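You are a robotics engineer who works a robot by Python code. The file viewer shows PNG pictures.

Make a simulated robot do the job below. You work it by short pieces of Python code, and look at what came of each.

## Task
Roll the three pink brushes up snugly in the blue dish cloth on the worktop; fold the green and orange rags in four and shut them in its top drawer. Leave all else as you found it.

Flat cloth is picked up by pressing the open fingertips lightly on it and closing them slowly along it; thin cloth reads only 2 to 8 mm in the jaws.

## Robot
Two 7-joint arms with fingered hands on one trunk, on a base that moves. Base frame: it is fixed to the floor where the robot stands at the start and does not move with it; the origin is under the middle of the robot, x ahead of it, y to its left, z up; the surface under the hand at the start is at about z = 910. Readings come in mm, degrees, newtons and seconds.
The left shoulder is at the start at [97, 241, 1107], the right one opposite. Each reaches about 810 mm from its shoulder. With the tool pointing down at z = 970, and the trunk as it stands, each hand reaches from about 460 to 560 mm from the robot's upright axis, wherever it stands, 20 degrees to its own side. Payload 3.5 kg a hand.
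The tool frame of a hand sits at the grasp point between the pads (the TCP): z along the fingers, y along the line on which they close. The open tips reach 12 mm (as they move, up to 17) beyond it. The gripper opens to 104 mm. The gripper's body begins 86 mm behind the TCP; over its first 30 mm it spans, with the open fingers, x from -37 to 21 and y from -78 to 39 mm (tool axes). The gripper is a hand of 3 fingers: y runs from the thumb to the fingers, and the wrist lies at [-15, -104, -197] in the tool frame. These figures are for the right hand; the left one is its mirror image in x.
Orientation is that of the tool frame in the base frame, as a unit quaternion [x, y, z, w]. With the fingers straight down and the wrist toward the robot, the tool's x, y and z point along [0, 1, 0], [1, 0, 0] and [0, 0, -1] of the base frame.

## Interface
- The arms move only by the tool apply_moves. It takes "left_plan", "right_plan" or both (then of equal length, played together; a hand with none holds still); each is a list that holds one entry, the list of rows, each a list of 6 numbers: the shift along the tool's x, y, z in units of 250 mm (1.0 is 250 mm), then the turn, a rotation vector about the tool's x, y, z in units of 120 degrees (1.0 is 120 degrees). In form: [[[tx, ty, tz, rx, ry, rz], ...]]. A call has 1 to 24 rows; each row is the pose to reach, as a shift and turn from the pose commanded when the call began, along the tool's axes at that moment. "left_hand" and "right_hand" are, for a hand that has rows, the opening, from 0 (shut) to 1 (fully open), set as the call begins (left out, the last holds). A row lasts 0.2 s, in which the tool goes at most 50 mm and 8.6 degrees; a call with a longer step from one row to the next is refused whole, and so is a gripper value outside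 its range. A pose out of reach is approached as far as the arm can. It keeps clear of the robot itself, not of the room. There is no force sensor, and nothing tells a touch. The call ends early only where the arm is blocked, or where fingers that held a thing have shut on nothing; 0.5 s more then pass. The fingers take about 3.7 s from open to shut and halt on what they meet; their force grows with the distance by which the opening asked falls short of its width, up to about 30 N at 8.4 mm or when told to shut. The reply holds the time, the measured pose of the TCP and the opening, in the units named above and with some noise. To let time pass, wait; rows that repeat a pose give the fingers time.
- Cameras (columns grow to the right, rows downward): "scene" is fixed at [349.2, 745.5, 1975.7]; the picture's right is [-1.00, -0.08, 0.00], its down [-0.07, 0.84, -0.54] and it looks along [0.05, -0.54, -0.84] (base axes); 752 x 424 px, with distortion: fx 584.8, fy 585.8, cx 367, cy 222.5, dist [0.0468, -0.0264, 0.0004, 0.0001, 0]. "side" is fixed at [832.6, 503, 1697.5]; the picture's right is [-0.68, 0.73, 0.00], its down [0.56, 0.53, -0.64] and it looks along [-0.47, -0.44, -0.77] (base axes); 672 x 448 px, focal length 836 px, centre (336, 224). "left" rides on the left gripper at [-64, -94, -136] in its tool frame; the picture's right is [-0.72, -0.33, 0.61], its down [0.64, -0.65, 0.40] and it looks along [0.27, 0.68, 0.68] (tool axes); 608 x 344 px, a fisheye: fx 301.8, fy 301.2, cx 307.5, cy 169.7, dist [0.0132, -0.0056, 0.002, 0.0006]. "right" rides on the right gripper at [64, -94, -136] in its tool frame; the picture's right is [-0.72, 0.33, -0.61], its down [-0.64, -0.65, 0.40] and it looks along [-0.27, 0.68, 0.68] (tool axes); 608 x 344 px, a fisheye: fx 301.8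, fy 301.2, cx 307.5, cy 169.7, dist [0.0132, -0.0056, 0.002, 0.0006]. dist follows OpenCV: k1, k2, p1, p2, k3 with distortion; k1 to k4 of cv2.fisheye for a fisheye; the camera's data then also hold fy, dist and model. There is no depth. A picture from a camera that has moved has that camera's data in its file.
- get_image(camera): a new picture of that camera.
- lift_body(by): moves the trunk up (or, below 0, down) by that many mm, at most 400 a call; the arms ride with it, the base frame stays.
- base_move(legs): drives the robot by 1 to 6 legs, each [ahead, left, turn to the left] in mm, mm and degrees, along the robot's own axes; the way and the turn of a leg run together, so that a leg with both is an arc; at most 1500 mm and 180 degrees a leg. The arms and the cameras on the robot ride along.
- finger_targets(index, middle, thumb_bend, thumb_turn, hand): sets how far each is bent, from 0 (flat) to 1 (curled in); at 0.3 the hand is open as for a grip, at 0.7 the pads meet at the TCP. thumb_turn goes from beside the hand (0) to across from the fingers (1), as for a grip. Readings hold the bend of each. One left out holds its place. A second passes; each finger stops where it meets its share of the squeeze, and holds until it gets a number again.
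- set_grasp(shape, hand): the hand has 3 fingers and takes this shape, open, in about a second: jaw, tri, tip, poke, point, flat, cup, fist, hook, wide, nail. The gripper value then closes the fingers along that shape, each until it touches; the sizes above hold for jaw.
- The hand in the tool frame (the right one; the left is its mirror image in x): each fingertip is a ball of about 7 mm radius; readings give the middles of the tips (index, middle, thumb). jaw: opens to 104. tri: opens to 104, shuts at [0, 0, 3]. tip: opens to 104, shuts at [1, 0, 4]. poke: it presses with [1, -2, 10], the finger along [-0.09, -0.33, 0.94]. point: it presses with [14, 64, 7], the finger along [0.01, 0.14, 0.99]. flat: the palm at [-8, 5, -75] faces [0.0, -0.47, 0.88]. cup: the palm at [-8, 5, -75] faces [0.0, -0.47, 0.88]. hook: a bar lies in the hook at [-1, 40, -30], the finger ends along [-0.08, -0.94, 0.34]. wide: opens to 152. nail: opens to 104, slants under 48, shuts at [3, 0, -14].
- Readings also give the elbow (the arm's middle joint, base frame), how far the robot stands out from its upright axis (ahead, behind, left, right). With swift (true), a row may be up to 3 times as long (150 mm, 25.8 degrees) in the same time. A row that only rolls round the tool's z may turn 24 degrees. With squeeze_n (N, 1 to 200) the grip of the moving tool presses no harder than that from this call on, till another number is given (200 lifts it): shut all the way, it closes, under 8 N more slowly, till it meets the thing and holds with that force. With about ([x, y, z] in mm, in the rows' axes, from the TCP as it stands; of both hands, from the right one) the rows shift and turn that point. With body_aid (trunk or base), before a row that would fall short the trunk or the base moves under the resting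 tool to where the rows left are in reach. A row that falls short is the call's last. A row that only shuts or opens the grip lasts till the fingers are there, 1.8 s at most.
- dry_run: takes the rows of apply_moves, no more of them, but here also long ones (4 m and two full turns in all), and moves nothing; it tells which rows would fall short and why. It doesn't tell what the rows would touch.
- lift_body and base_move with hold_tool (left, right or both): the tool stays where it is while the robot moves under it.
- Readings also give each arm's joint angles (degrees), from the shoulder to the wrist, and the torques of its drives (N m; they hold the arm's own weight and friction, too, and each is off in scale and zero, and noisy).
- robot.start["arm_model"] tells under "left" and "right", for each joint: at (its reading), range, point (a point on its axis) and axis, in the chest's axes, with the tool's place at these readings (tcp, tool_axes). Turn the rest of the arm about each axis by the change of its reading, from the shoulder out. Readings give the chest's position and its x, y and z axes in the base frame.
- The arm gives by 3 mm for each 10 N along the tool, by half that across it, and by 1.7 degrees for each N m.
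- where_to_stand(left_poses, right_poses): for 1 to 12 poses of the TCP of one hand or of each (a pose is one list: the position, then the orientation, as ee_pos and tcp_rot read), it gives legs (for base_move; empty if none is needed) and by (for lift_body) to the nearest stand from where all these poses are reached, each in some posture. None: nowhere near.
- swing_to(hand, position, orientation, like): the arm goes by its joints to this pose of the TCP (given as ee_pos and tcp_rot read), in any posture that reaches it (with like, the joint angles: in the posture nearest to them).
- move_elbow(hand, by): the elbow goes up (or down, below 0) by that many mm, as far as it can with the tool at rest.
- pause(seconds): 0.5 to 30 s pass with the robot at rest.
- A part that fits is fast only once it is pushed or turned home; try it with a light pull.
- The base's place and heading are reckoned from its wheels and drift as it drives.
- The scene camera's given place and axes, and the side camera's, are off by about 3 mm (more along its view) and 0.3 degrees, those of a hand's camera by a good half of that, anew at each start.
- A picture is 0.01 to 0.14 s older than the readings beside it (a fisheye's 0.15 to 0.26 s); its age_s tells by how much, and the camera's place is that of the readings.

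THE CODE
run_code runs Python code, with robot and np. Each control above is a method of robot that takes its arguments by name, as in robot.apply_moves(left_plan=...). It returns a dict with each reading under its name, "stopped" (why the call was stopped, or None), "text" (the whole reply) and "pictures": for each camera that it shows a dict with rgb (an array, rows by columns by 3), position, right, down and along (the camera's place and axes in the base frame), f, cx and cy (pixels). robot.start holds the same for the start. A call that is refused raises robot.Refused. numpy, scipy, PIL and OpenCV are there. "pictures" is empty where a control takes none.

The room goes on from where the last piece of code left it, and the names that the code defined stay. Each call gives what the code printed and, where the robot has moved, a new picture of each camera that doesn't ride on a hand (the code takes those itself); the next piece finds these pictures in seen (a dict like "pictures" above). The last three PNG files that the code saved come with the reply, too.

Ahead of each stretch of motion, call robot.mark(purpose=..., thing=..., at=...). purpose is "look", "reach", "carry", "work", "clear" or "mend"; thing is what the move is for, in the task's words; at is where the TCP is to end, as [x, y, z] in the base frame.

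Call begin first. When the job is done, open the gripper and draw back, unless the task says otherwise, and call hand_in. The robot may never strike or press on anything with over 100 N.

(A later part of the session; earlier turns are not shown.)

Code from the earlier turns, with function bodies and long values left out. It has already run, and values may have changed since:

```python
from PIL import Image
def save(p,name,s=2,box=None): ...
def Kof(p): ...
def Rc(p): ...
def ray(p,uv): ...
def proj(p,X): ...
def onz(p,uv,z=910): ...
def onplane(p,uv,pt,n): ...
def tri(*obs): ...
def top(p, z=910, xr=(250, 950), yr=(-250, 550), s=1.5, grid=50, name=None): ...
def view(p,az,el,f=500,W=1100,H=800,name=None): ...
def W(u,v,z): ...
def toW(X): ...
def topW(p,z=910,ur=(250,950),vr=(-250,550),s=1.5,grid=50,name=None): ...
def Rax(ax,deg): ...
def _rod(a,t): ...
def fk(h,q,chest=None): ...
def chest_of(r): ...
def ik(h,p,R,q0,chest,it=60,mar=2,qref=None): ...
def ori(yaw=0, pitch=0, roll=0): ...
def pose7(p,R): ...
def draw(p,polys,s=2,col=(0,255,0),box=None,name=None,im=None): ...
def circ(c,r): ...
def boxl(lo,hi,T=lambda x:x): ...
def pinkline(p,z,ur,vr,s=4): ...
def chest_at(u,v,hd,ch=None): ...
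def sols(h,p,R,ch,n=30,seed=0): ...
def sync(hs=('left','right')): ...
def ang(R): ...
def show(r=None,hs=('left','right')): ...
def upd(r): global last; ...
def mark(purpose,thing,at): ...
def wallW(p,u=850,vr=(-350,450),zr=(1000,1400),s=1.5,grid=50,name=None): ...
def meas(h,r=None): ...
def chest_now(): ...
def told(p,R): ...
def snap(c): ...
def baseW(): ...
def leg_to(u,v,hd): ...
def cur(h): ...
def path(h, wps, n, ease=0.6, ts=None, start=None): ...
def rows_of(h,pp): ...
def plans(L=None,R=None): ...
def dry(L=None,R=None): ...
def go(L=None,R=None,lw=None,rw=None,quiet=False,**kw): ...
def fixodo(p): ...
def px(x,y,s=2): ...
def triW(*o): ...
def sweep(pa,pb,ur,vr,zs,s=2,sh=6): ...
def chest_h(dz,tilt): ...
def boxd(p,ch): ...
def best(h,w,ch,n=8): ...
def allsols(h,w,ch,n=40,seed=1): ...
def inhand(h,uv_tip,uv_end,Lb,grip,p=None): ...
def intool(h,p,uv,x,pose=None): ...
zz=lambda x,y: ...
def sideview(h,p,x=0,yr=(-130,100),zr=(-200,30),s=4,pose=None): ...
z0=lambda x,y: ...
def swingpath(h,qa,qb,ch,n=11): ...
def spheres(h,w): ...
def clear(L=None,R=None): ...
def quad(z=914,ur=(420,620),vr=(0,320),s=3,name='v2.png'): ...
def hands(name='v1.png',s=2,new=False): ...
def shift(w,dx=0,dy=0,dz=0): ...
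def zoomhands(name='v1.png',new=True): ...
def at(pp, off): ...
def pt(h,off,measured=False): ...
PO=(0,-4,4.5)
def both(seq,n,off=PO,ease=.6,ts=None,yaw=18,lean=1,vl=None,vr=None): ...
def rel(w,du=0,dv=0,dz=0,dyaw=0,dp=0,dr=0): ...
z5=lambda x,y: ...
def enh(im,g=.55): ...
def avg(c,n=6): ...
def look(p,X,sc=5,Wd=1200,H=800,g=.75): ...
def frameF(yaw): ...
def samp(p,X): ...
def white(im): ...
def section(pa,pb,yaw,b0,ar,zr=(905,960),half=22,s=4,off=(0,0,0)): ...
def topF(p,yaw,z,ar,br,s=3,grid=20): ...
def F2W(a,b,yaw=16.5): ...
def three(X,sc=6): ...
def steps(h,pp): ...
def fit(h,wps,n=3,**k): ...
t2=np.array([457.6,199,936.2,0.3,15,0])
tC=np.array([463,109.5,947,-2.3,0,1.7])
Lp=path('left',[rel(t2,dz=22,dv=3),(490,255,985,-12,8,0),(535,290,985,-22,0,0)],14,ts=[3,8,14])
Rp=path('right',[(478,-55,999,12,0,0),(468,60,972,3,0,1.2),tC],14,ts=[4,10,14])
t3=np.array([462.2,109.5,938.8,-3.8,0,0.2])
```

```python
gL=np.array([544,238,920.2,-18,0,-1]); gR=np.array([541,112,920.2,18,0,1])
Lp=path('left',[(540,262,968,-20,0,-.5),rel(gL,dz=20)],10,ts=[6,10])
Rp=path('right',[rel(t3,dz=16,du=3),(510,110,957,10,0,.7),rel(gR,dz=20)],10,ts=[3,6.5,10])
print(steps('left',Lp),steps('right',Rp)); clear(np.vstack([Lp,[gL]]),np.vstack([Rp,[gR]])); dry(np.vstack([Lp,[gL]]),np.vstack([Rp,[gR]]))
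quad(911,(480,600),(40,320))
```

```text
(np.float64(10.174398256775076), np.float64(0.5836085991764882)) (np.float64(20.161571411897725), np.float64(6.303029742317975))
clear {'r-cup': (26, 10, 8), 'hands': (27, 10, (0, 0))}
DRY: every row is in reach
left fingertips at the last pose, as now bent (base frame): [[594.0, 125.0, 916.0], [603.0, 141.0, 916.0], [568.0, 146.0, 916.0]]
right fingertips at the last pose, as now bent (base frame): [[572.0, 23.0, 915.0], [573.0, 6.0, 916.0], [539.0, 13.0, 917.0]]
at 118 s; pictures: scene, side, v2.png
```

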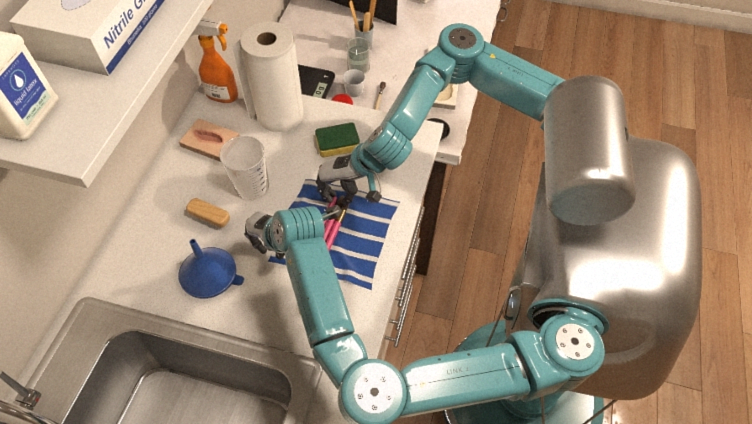

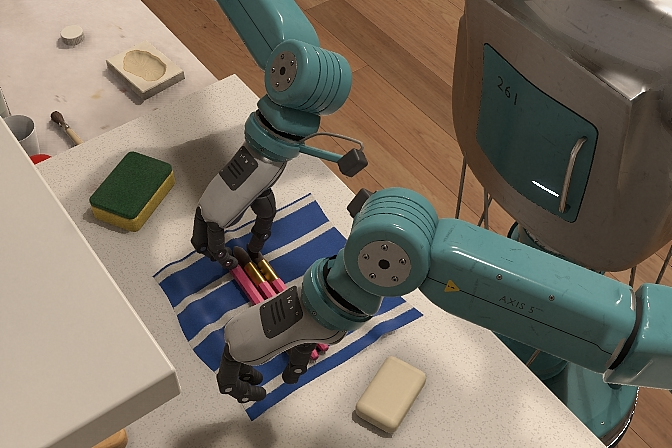

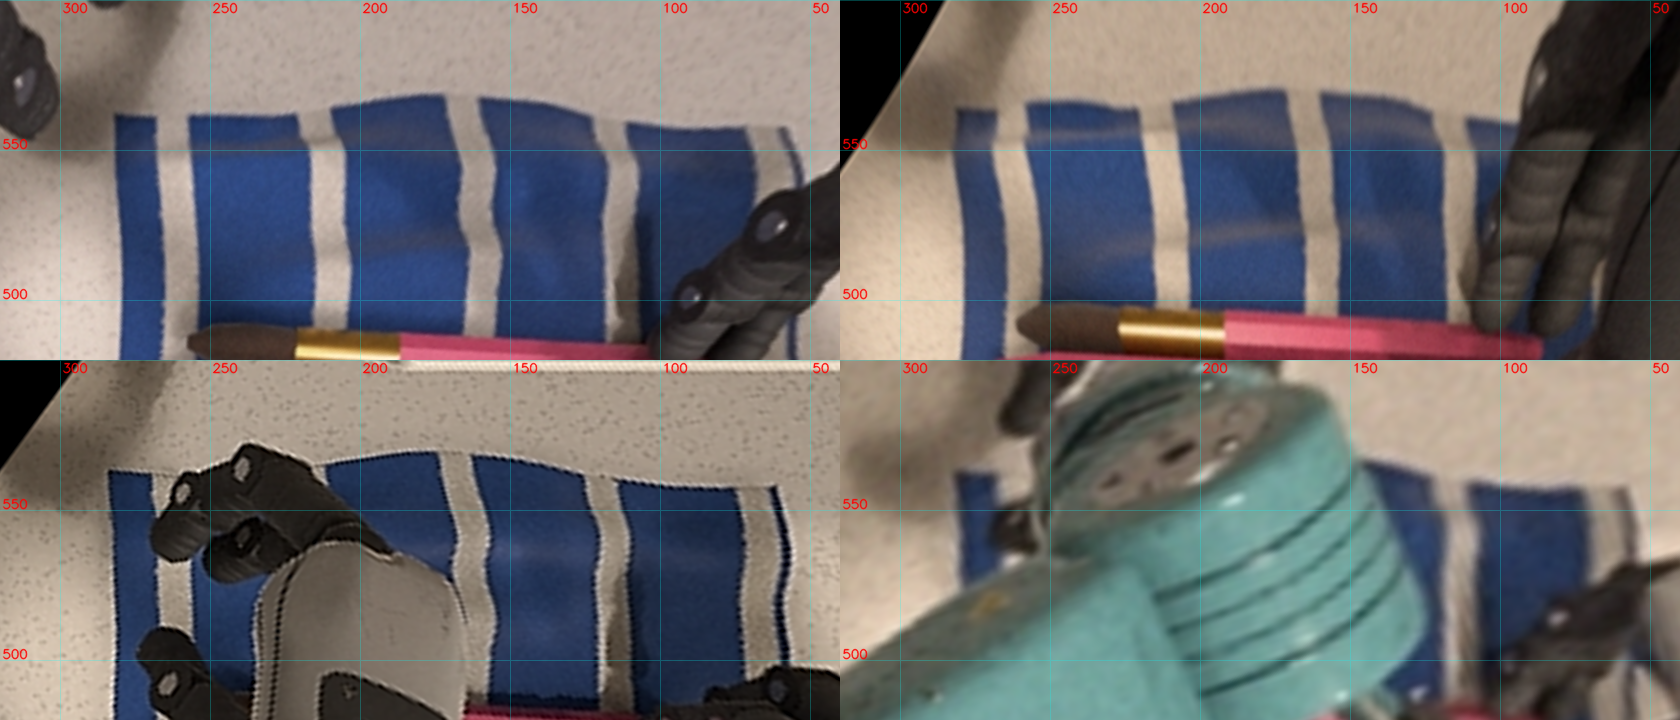

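```python
gL=np.array([546,234,920.3,-18,0,-1]); gR=np.array([544,108,920.3,18,0,1])
Lp=path('left',[(541,260,968,-20,0,-.5),rel(gL,dz=14),gL],15,ts=[6,11,15])
Rp=path('right',[rel(t3,dz=16,du=3),(512,108,957,10,0,.7),rel(gR,dz=14),gR],15,ts=[3,6.5,11,15])
print(steps('left',Lp),steps('right',Rp)); clear(Lp,Rp)
mark('reach','blue dish cloth',W(545,171,920))
go(L=Lp,R=Rp,lw=39,rw=39)
hands('v1.png',new=True)
```

```text
(np.float64(13.391893271169057), np.float64(0.7209977225654163)) (np.float64(21.394641623944754), np.float64(6.537140003396645))
clear {'r-cup': (22, 9, 8), 'hands': (27, 14, (0, 0))}
t 121.8 stopped: None base [-65.4, 186.4, -11.3] chest [12.7, 168.1, 1111.8] [0.9572, -0.1941, -0.2148]
  left W [546.1 233.8 922.3] ypr [-18.2   0.1  -1.1] err [ 0.1 -0.2  2. ] w 38.1 q [100.5, 26.6, -85.0, 85.0, 63.2, -65.8, 45.6] elb [ 287.8  514.  1101. ]
     tips [[-6.0, 26.4, 4.2], [11.3, 25.9, 3.5], [-0.1, -26.5, 2.8]] bend [0.55, 0.55, 0.54, 1.0] tq [12.66, -1.21, 4.99, 0.96, -0.18, 0.25, 0.04]
  right W [543.8 108.1 922.2] ypr [17.9  0.1  0.9] err [-0.2  0.1  1.9] w 36.9 q [104.8, 21.5, -91.4, 82.1, -114.1, 62.7, -131.2] elb [ 288.2 -160.8 1119. ]
     tips [[5.7, 26.5, 3.5], [-11.3, 27.2, 4.5], [0.6, -27.1, 3.4]] bend [0.55, 0.55, 0.56, 1.0] tq [14.34, -0.01, 5.24, 0.9, -0.01, -0.21, 0.06]
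at 122 s; pictures: scene, side, v1.png
```

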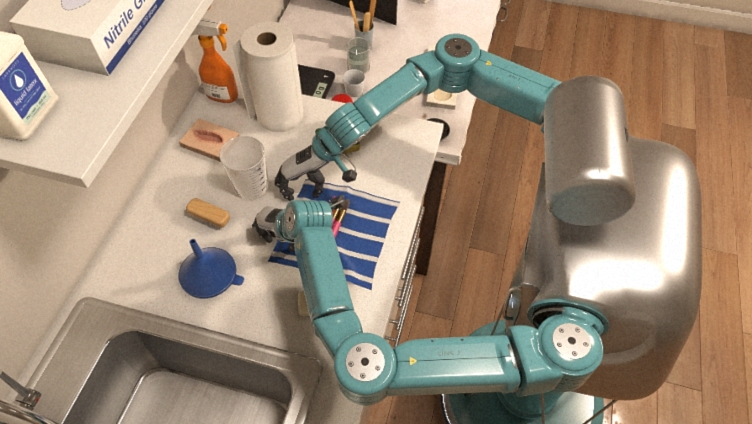

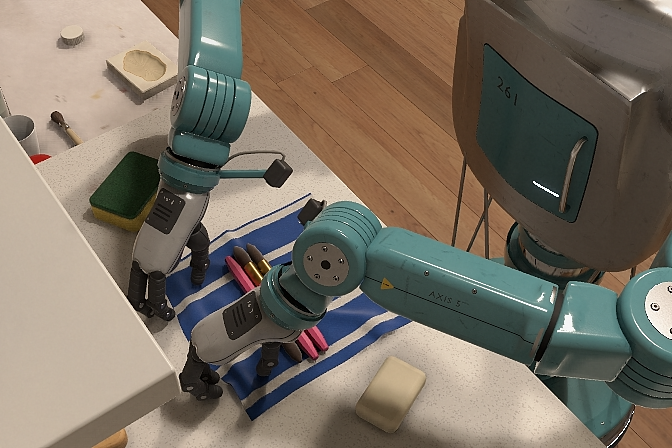

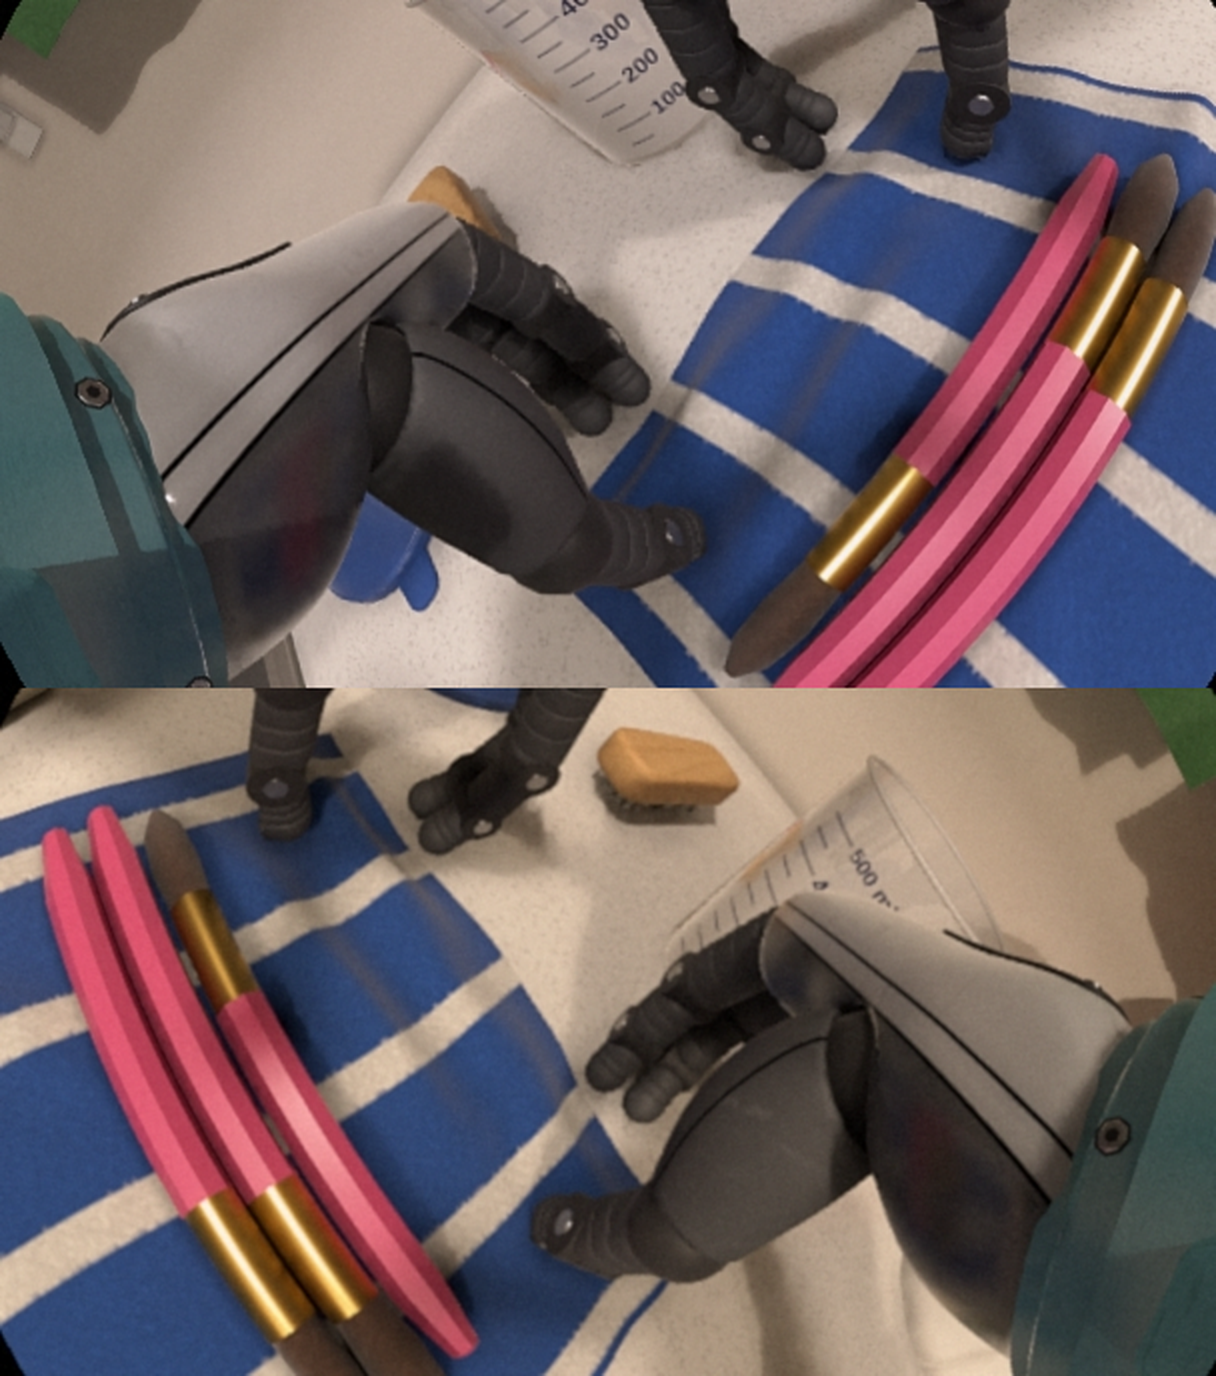

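```python
SH=[2.3,4.6,7,9.3,11.6,14,16,17,17]
Lp=np.array([shift(gL,dy=-s) for s in SH]); Rp=np.array([shift(gR,dy=-s) for s in SH])
clear(Lp,Rp)
go(L=Lp,R=Rp,lw=0,rw=0,squeeze_n=14)
hands('v1.png',new=True)
```

```text
clear {'r-cup': (24, 0, 8), 'hands': (28, 0, (0, 0))}
t 124.1 stopped: None base [-65.4, 186.4, -11.3] chest [12.5, 168.1, 1111.8] [0.9572, -0.1941, -0.2147]
  left W [529.9 238.4 922.9] ypr [-18.2   0.1  -1.1] err [ 0.1 -0.8  2.6] w 0.0 q [100.3, 29.3, -84.8, 90.4, 62.2, -67.1, 48.2] elb [ 282.2  527.2 1100. ]
     tips [[-7.1, 2.1, 3.6], [11.0, -1.3, 3.9], [-0.3, -11.7, 4.2]] bend [0.7, 0.72, 0.69, 1.0] tq [12.05, -0.95, 4.37, 0.37, -0.04, -0.25, -0.11]
  right W [527.9 103.2 923. ] ypr [18.   0.2  0.8] err [0.1 0.5 2.7] w 0.0 q [105.0, 24.1, -91.5, 87.6, -115.3, 63.8, -128.3] elb [ 283.6 -173.9 1120. ]
     tips [[7.1, 3.0, 4.1], [-11.0, -0.4, 4.2], [0.8, -9.6, 3.7]] bend [0.7, 0.71, 0.7, 1.0] tq [12.59, 0.91, 4.66, 0.58, -0.01, 0.18, -0.01]
at 124 s; pictures: scene, side, v1.png
```

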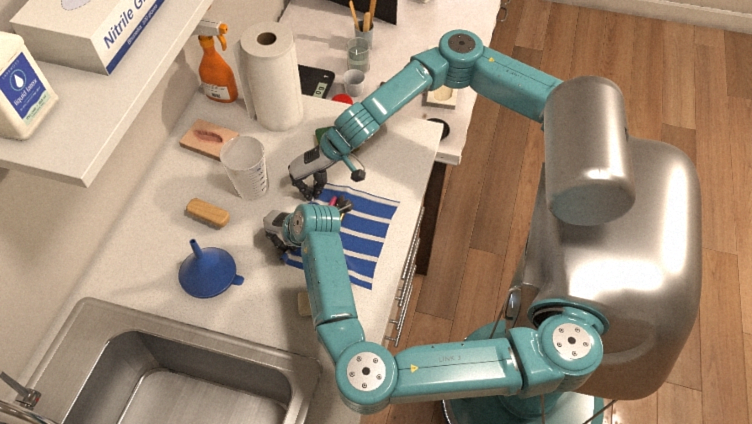

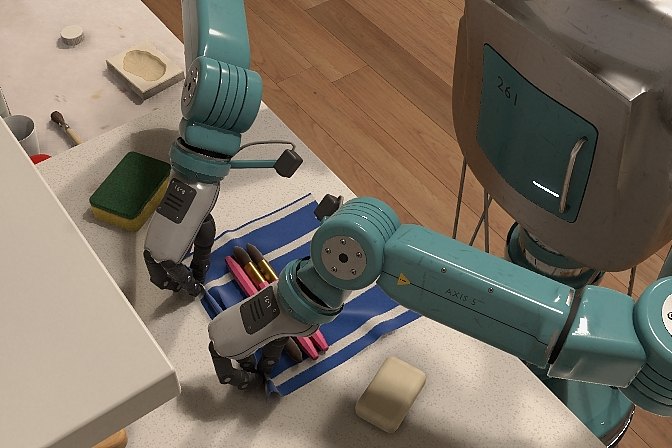

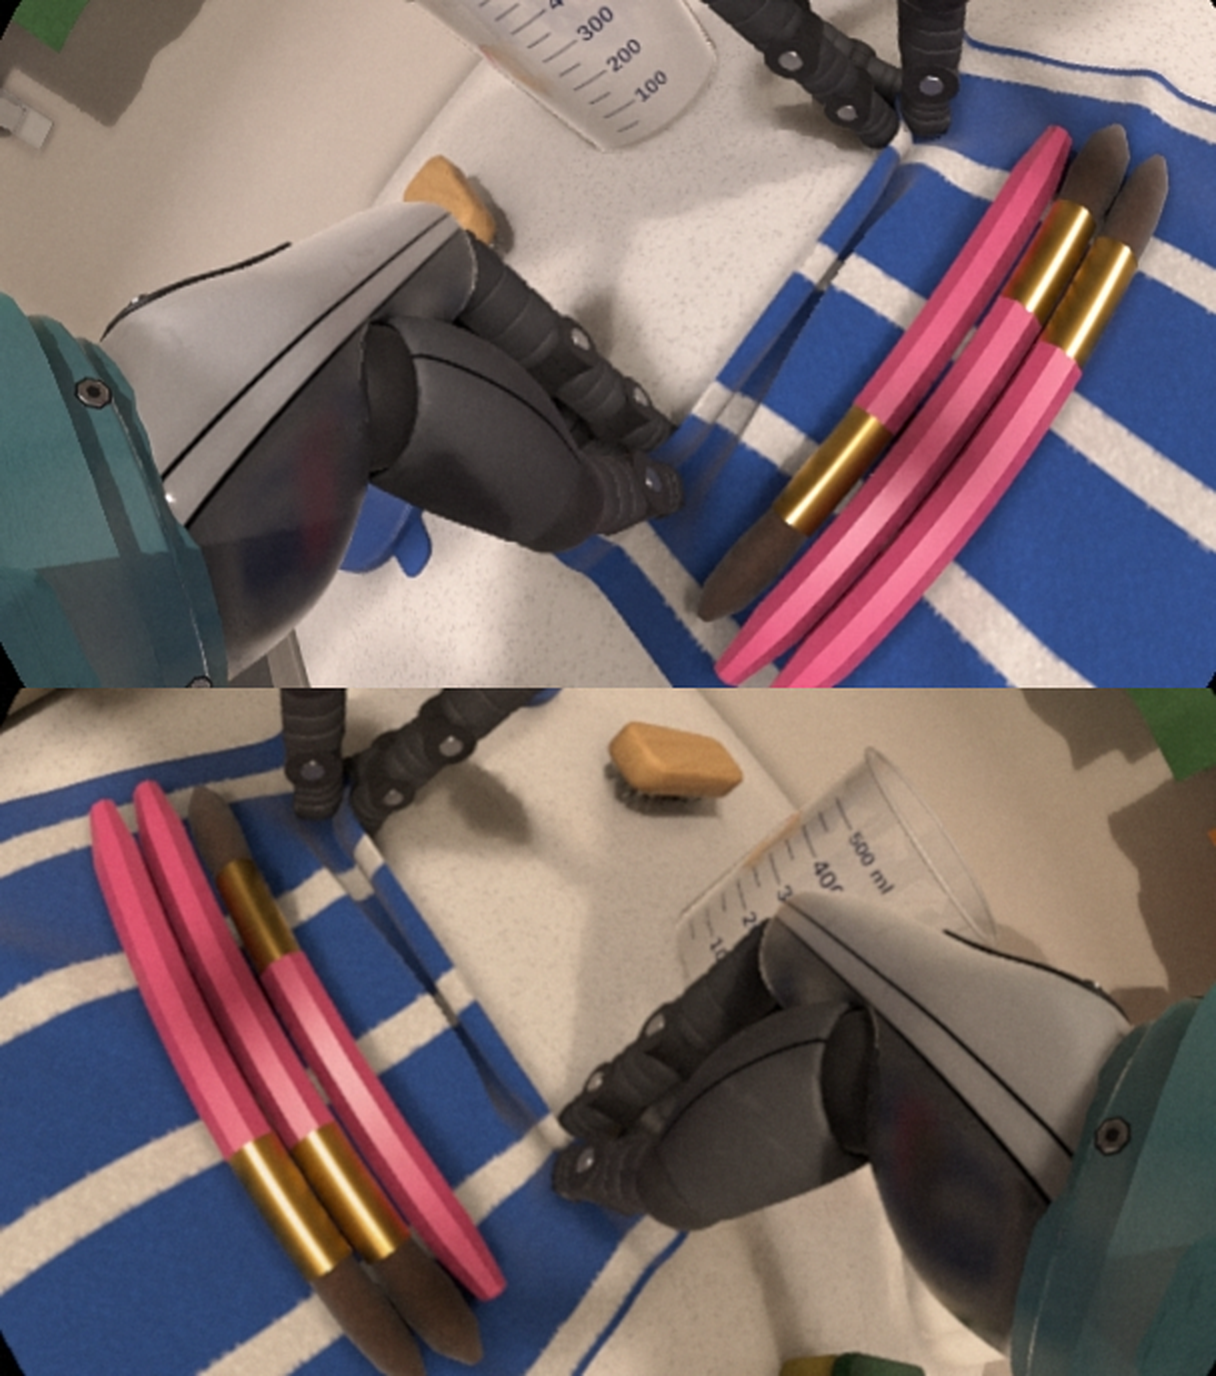

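```python
print(pt('left',PO),pt('right',PO))
Lp,Rp=both([(518,938,2),(498,953,8),(474,951,16),(455,940,22)],14,ease=.5)
print(steps('left',Lp),steps('right',Rp)); clear(Lp,Rp); dry(Lp,Rp)
mark('work','blue dish cloth',W(455,171,942))
go(L=Lp,R=Rp)
hands('v1.png',new=True)
quad(925,(400,560),(40,320))
```

```text
[526.  240.4 915.8 -18.   -0.   -1. ] [524.  101.6 915.8  18.   -0.    1. ]
(np.float64(9.868958965945577), np.float64(2.454834688840158)) (np.float64(9.852657141553511), np.float64(2.4331696757652184))
clear {'l-soap': (38, 13, 10), 'r-cup': (39, 0, 8), 'hands': (38, 0, (0, 0))}
DRY: every row is in reach
left fingertips at the last pose, as now bent (base frame): [[497.0, 148.0, 943.0], [503.0, 165.0, 942.0], [489.0, 160.0, 938.0]]
right fingertips at the last pose, as now bent (base frame): [[473.0, 31.0, 943.0], [474.0, 10.0, 941.0], [464.0, 22.0, 938.0]]
t 127.6 stopped: None base [-65.4, 186.4, -11.3] chest [12.9, 168.1, 1112.3] [0.9572, -0.1941, -0.2147]
  left W [457.  240.  945.7] ypr [-18.2  22.1  -0.9] err [0.  0.1 0. ] w 0.0 q [94.8, 43.2, -85.6, 126.4, 29.5, -69.8, 74.8] elb [ 243.6  591.1 1079. ]
     tips [[-7.1, 2.1, 3.6], [10.3, -1.1, 3.5], [-0.5, -10.8, 3.7]] bend [0.7, 0.72, 0.69, 1.0] tq [11.13, -0.16, 5.83, 0.51, -0.76, -0.19, -0.03]
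  right W [456.3 102.2 945.6] ypr [18.  22.   1.1] err [-0.7  0.1 -0.1] w 0.0 q [101.9, 37.4, -93.4, 123.7, -150.0, 68.7, -98.8] elb [ 252.9 -236.8 1104. ]
     tips [[10.5, 0.9, 3.7], [-10.0, -1.9, 5.1], [2.4, -8.7, 3.9]] bend [0.7, 0.72, 0.7, 1.0] tq [12.0, 1.36, 5.96, 0.63, -0.67, 0.29, 0.01]
at 128 s; pictures: scene, side, v1.png, v2.png
```

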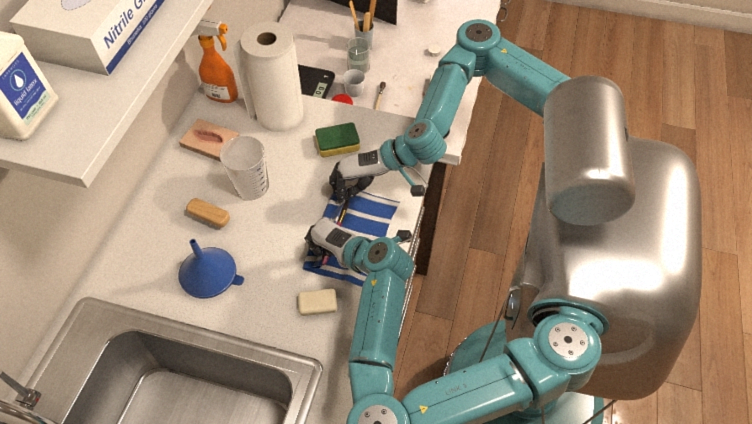

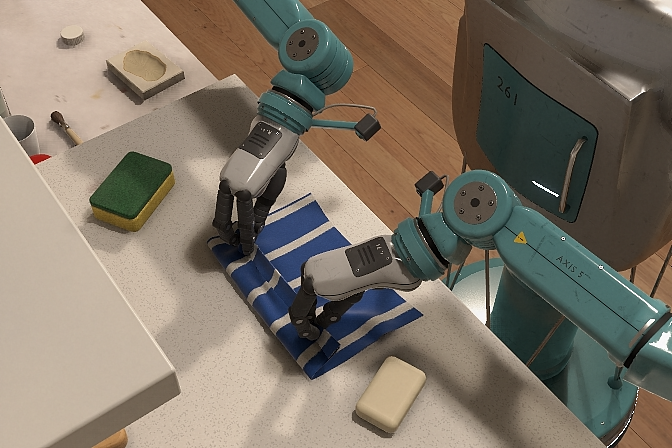

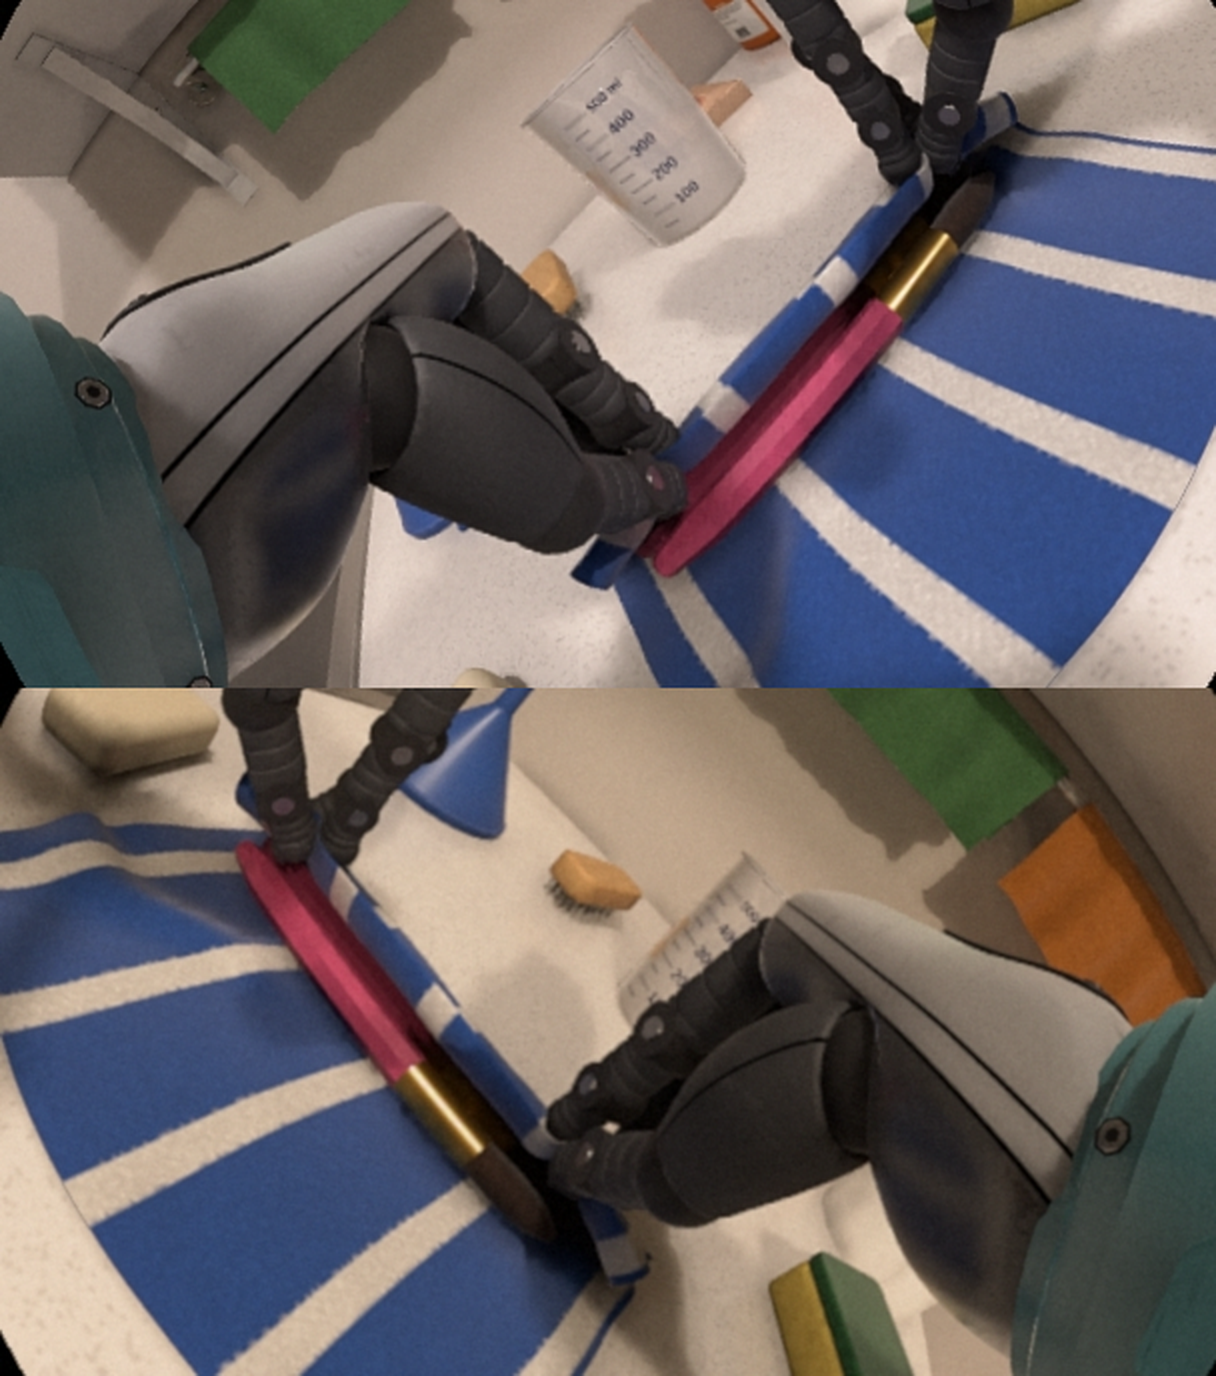

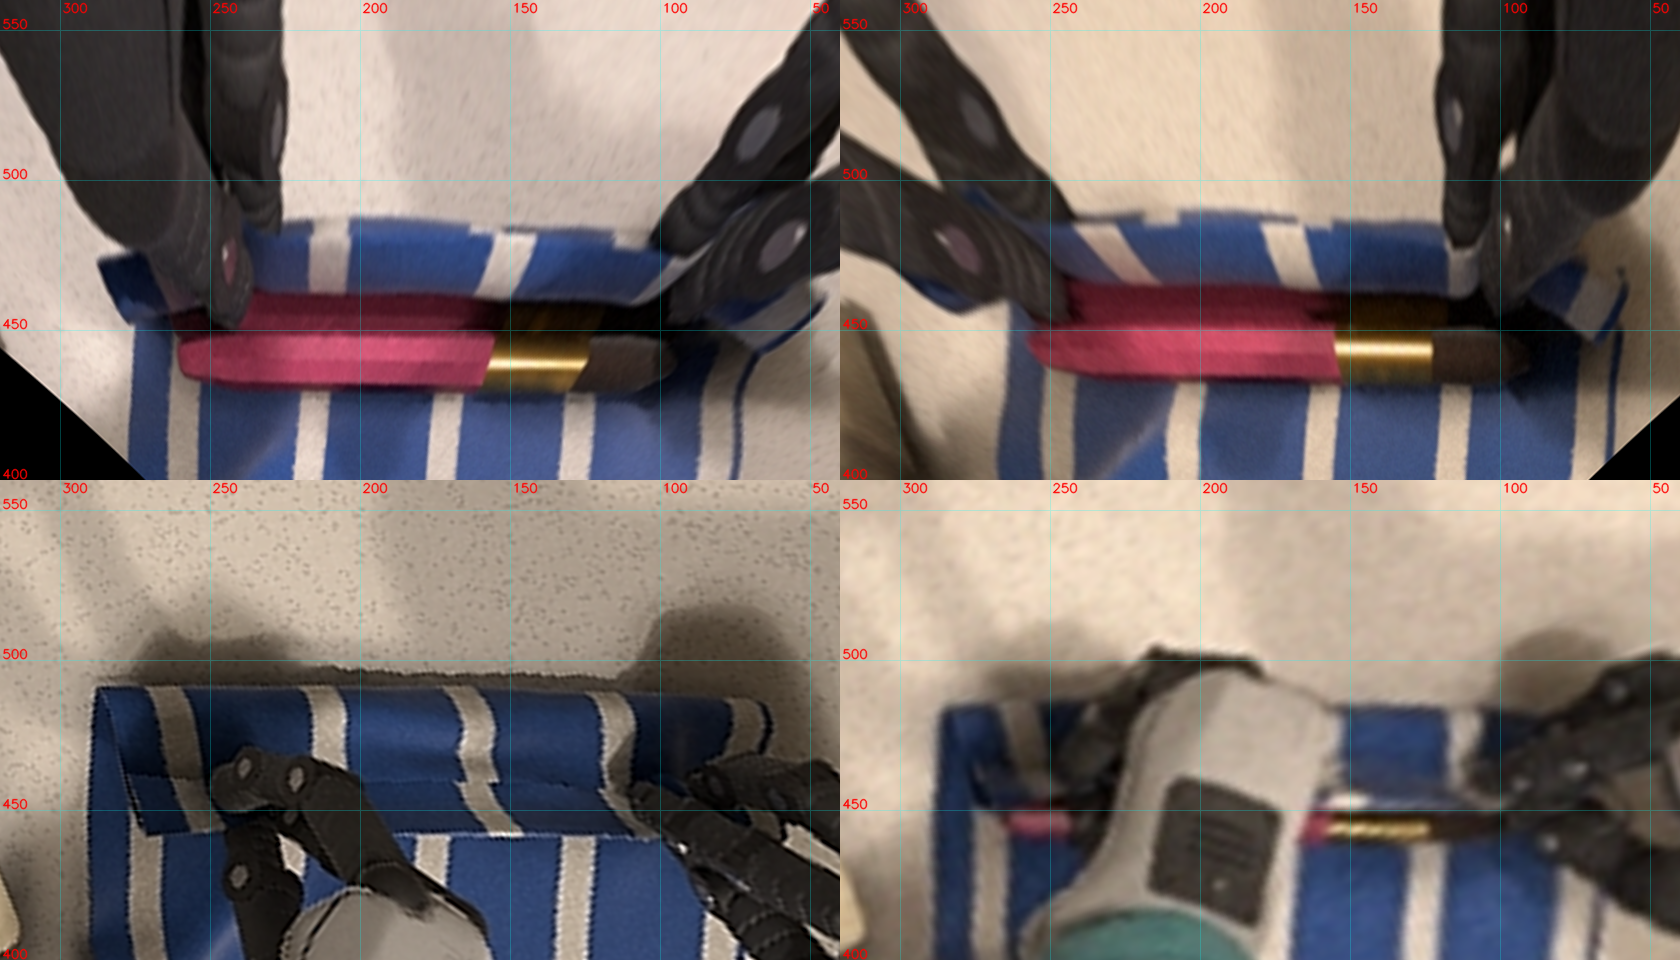

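```python
mark('clear','blue dish cloth',W(440,171,950))
Lp=path('left',[rel(cur('left'),du=-7,dz=0.5)],7); Rp=path('right',[rel(cur('right'),du=-7,dz=0.5)],7)
go(L=Lp,R=Rp,lw=39,rw=39)
hands('v1.png',new=True)
quad(925,(330,560),(40,320))
```

```text
t 130.2 stopped: None base [-65.4, 186.4, -11.3] chest [12.9, 168.1, 1112.3] [0.9572, -0.1941, -0.2147]
  left W [450.6 239.5 946. ] ypr [-18.3  22.   -0.9] err [ 0.7 -0.4 -0.2] w 36.9 q [94.7, 43.4, -85.4, 127.8, 29.3, -70.9, 75.3] elb [ 242.6  590.9 1078. ]
     tips [[-6.2, 27.2, 4.0], [10.2, 26.8, 4.0], [-0.1, -27.8, 2.8]] bend [0.55, 0.55, 0.56, 1.0] tq [11.15, -1.59, 5.88, 1.07, -0.75, 0.1, 0.07]
  right W [450.1 102.4 945.8] ypr [18.1 21.9  1. ] err [ 0.2  0.3 -0.4] w 40.2 q [101.9, 37.5, -93.4, 125.0, -150.2, 69.7, -98.3] elb [ 252.9 -236.8 1104. ]
     tips [[6.0, 26.5, 4.4], [-11.2, 27.3, 3.3], [0.2, -28.1, 3.2]] bend [0.55, 0.54, 0.54, 1.0] tq [12.01, 0.67, 6.21, 0.96, -0.65, -0.12, 0.11]
at 130 s; pictures: scene, side, v1.png, v2.png
```

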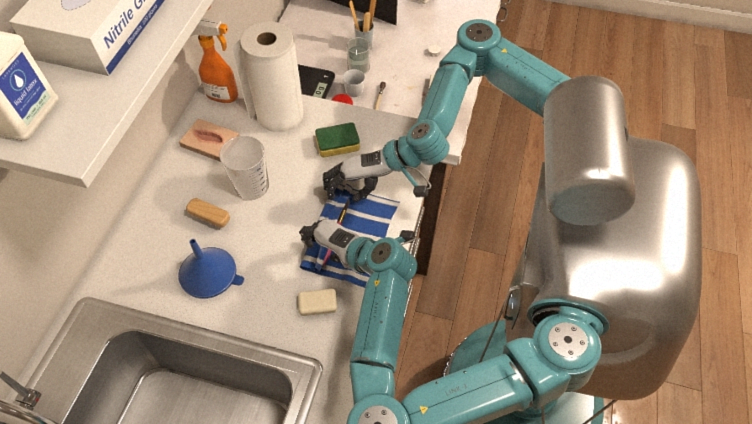

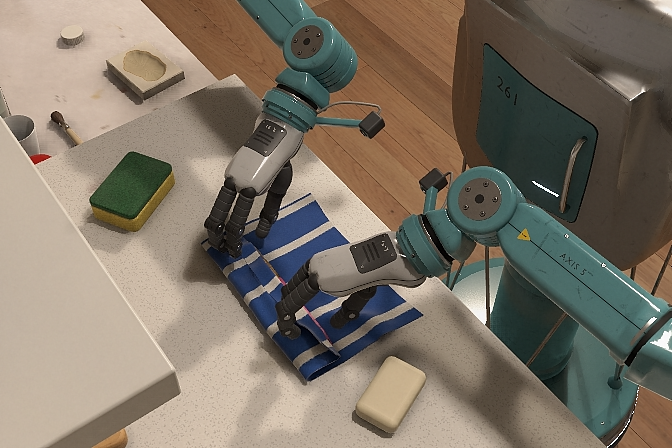

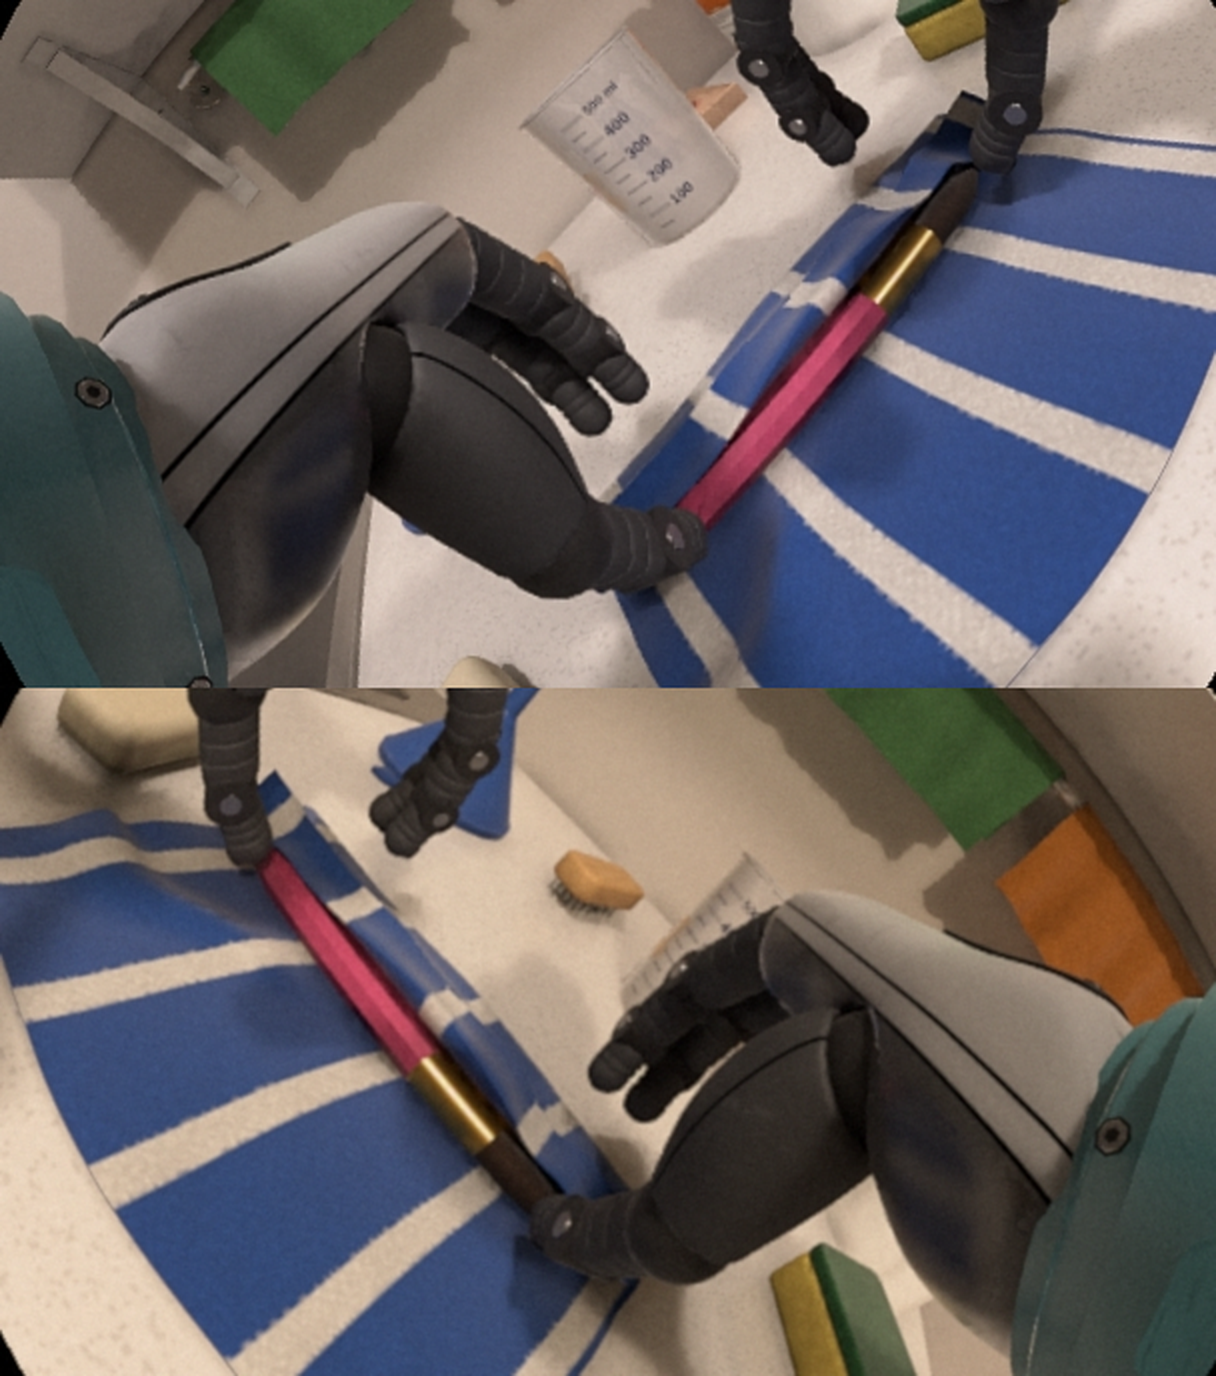

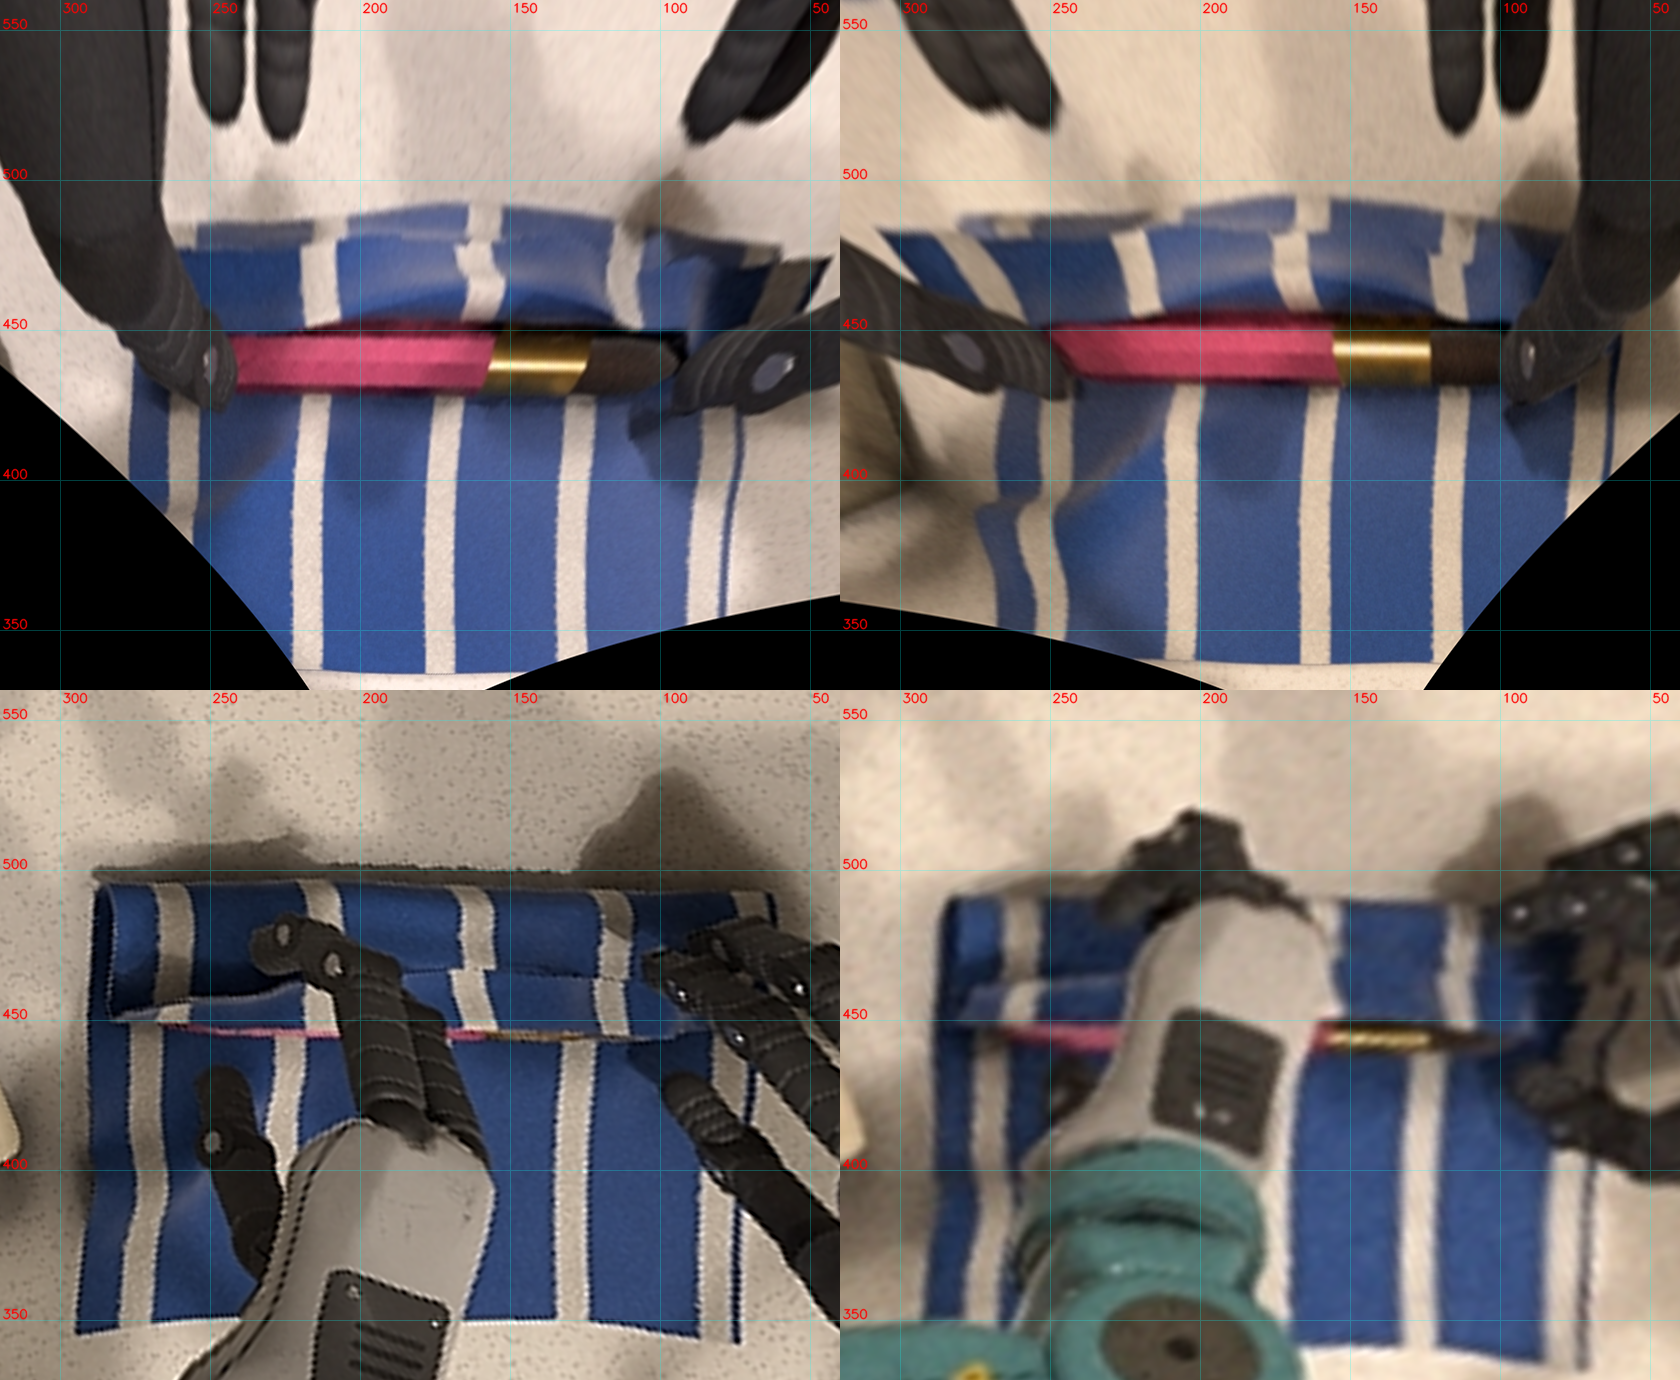

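```python
s=avg('side',6); l=avg('left',4); r=avg('right',4)
def crop(p,box,sc): 
    im=Image.fromarray(np.clip((p['rgb']/255.)**0.6*255,0,255).astype(np.uint8)).crop(box); return im.resize((int(im.width*sc),int(im.height*sc)),Image.BICUBIC)
crop(s,(190,220,370,390),8).save('v1.png')
a=crop(l,(270,30,540,310),3.5); b=crop(r,(100,30,370,310),3.5)
Image.fromarray(np.hstack([np.array(a),np.array(b)])).save('v2.png')
```

```text
at 130 s; pictures: v1.png, v2.png
```

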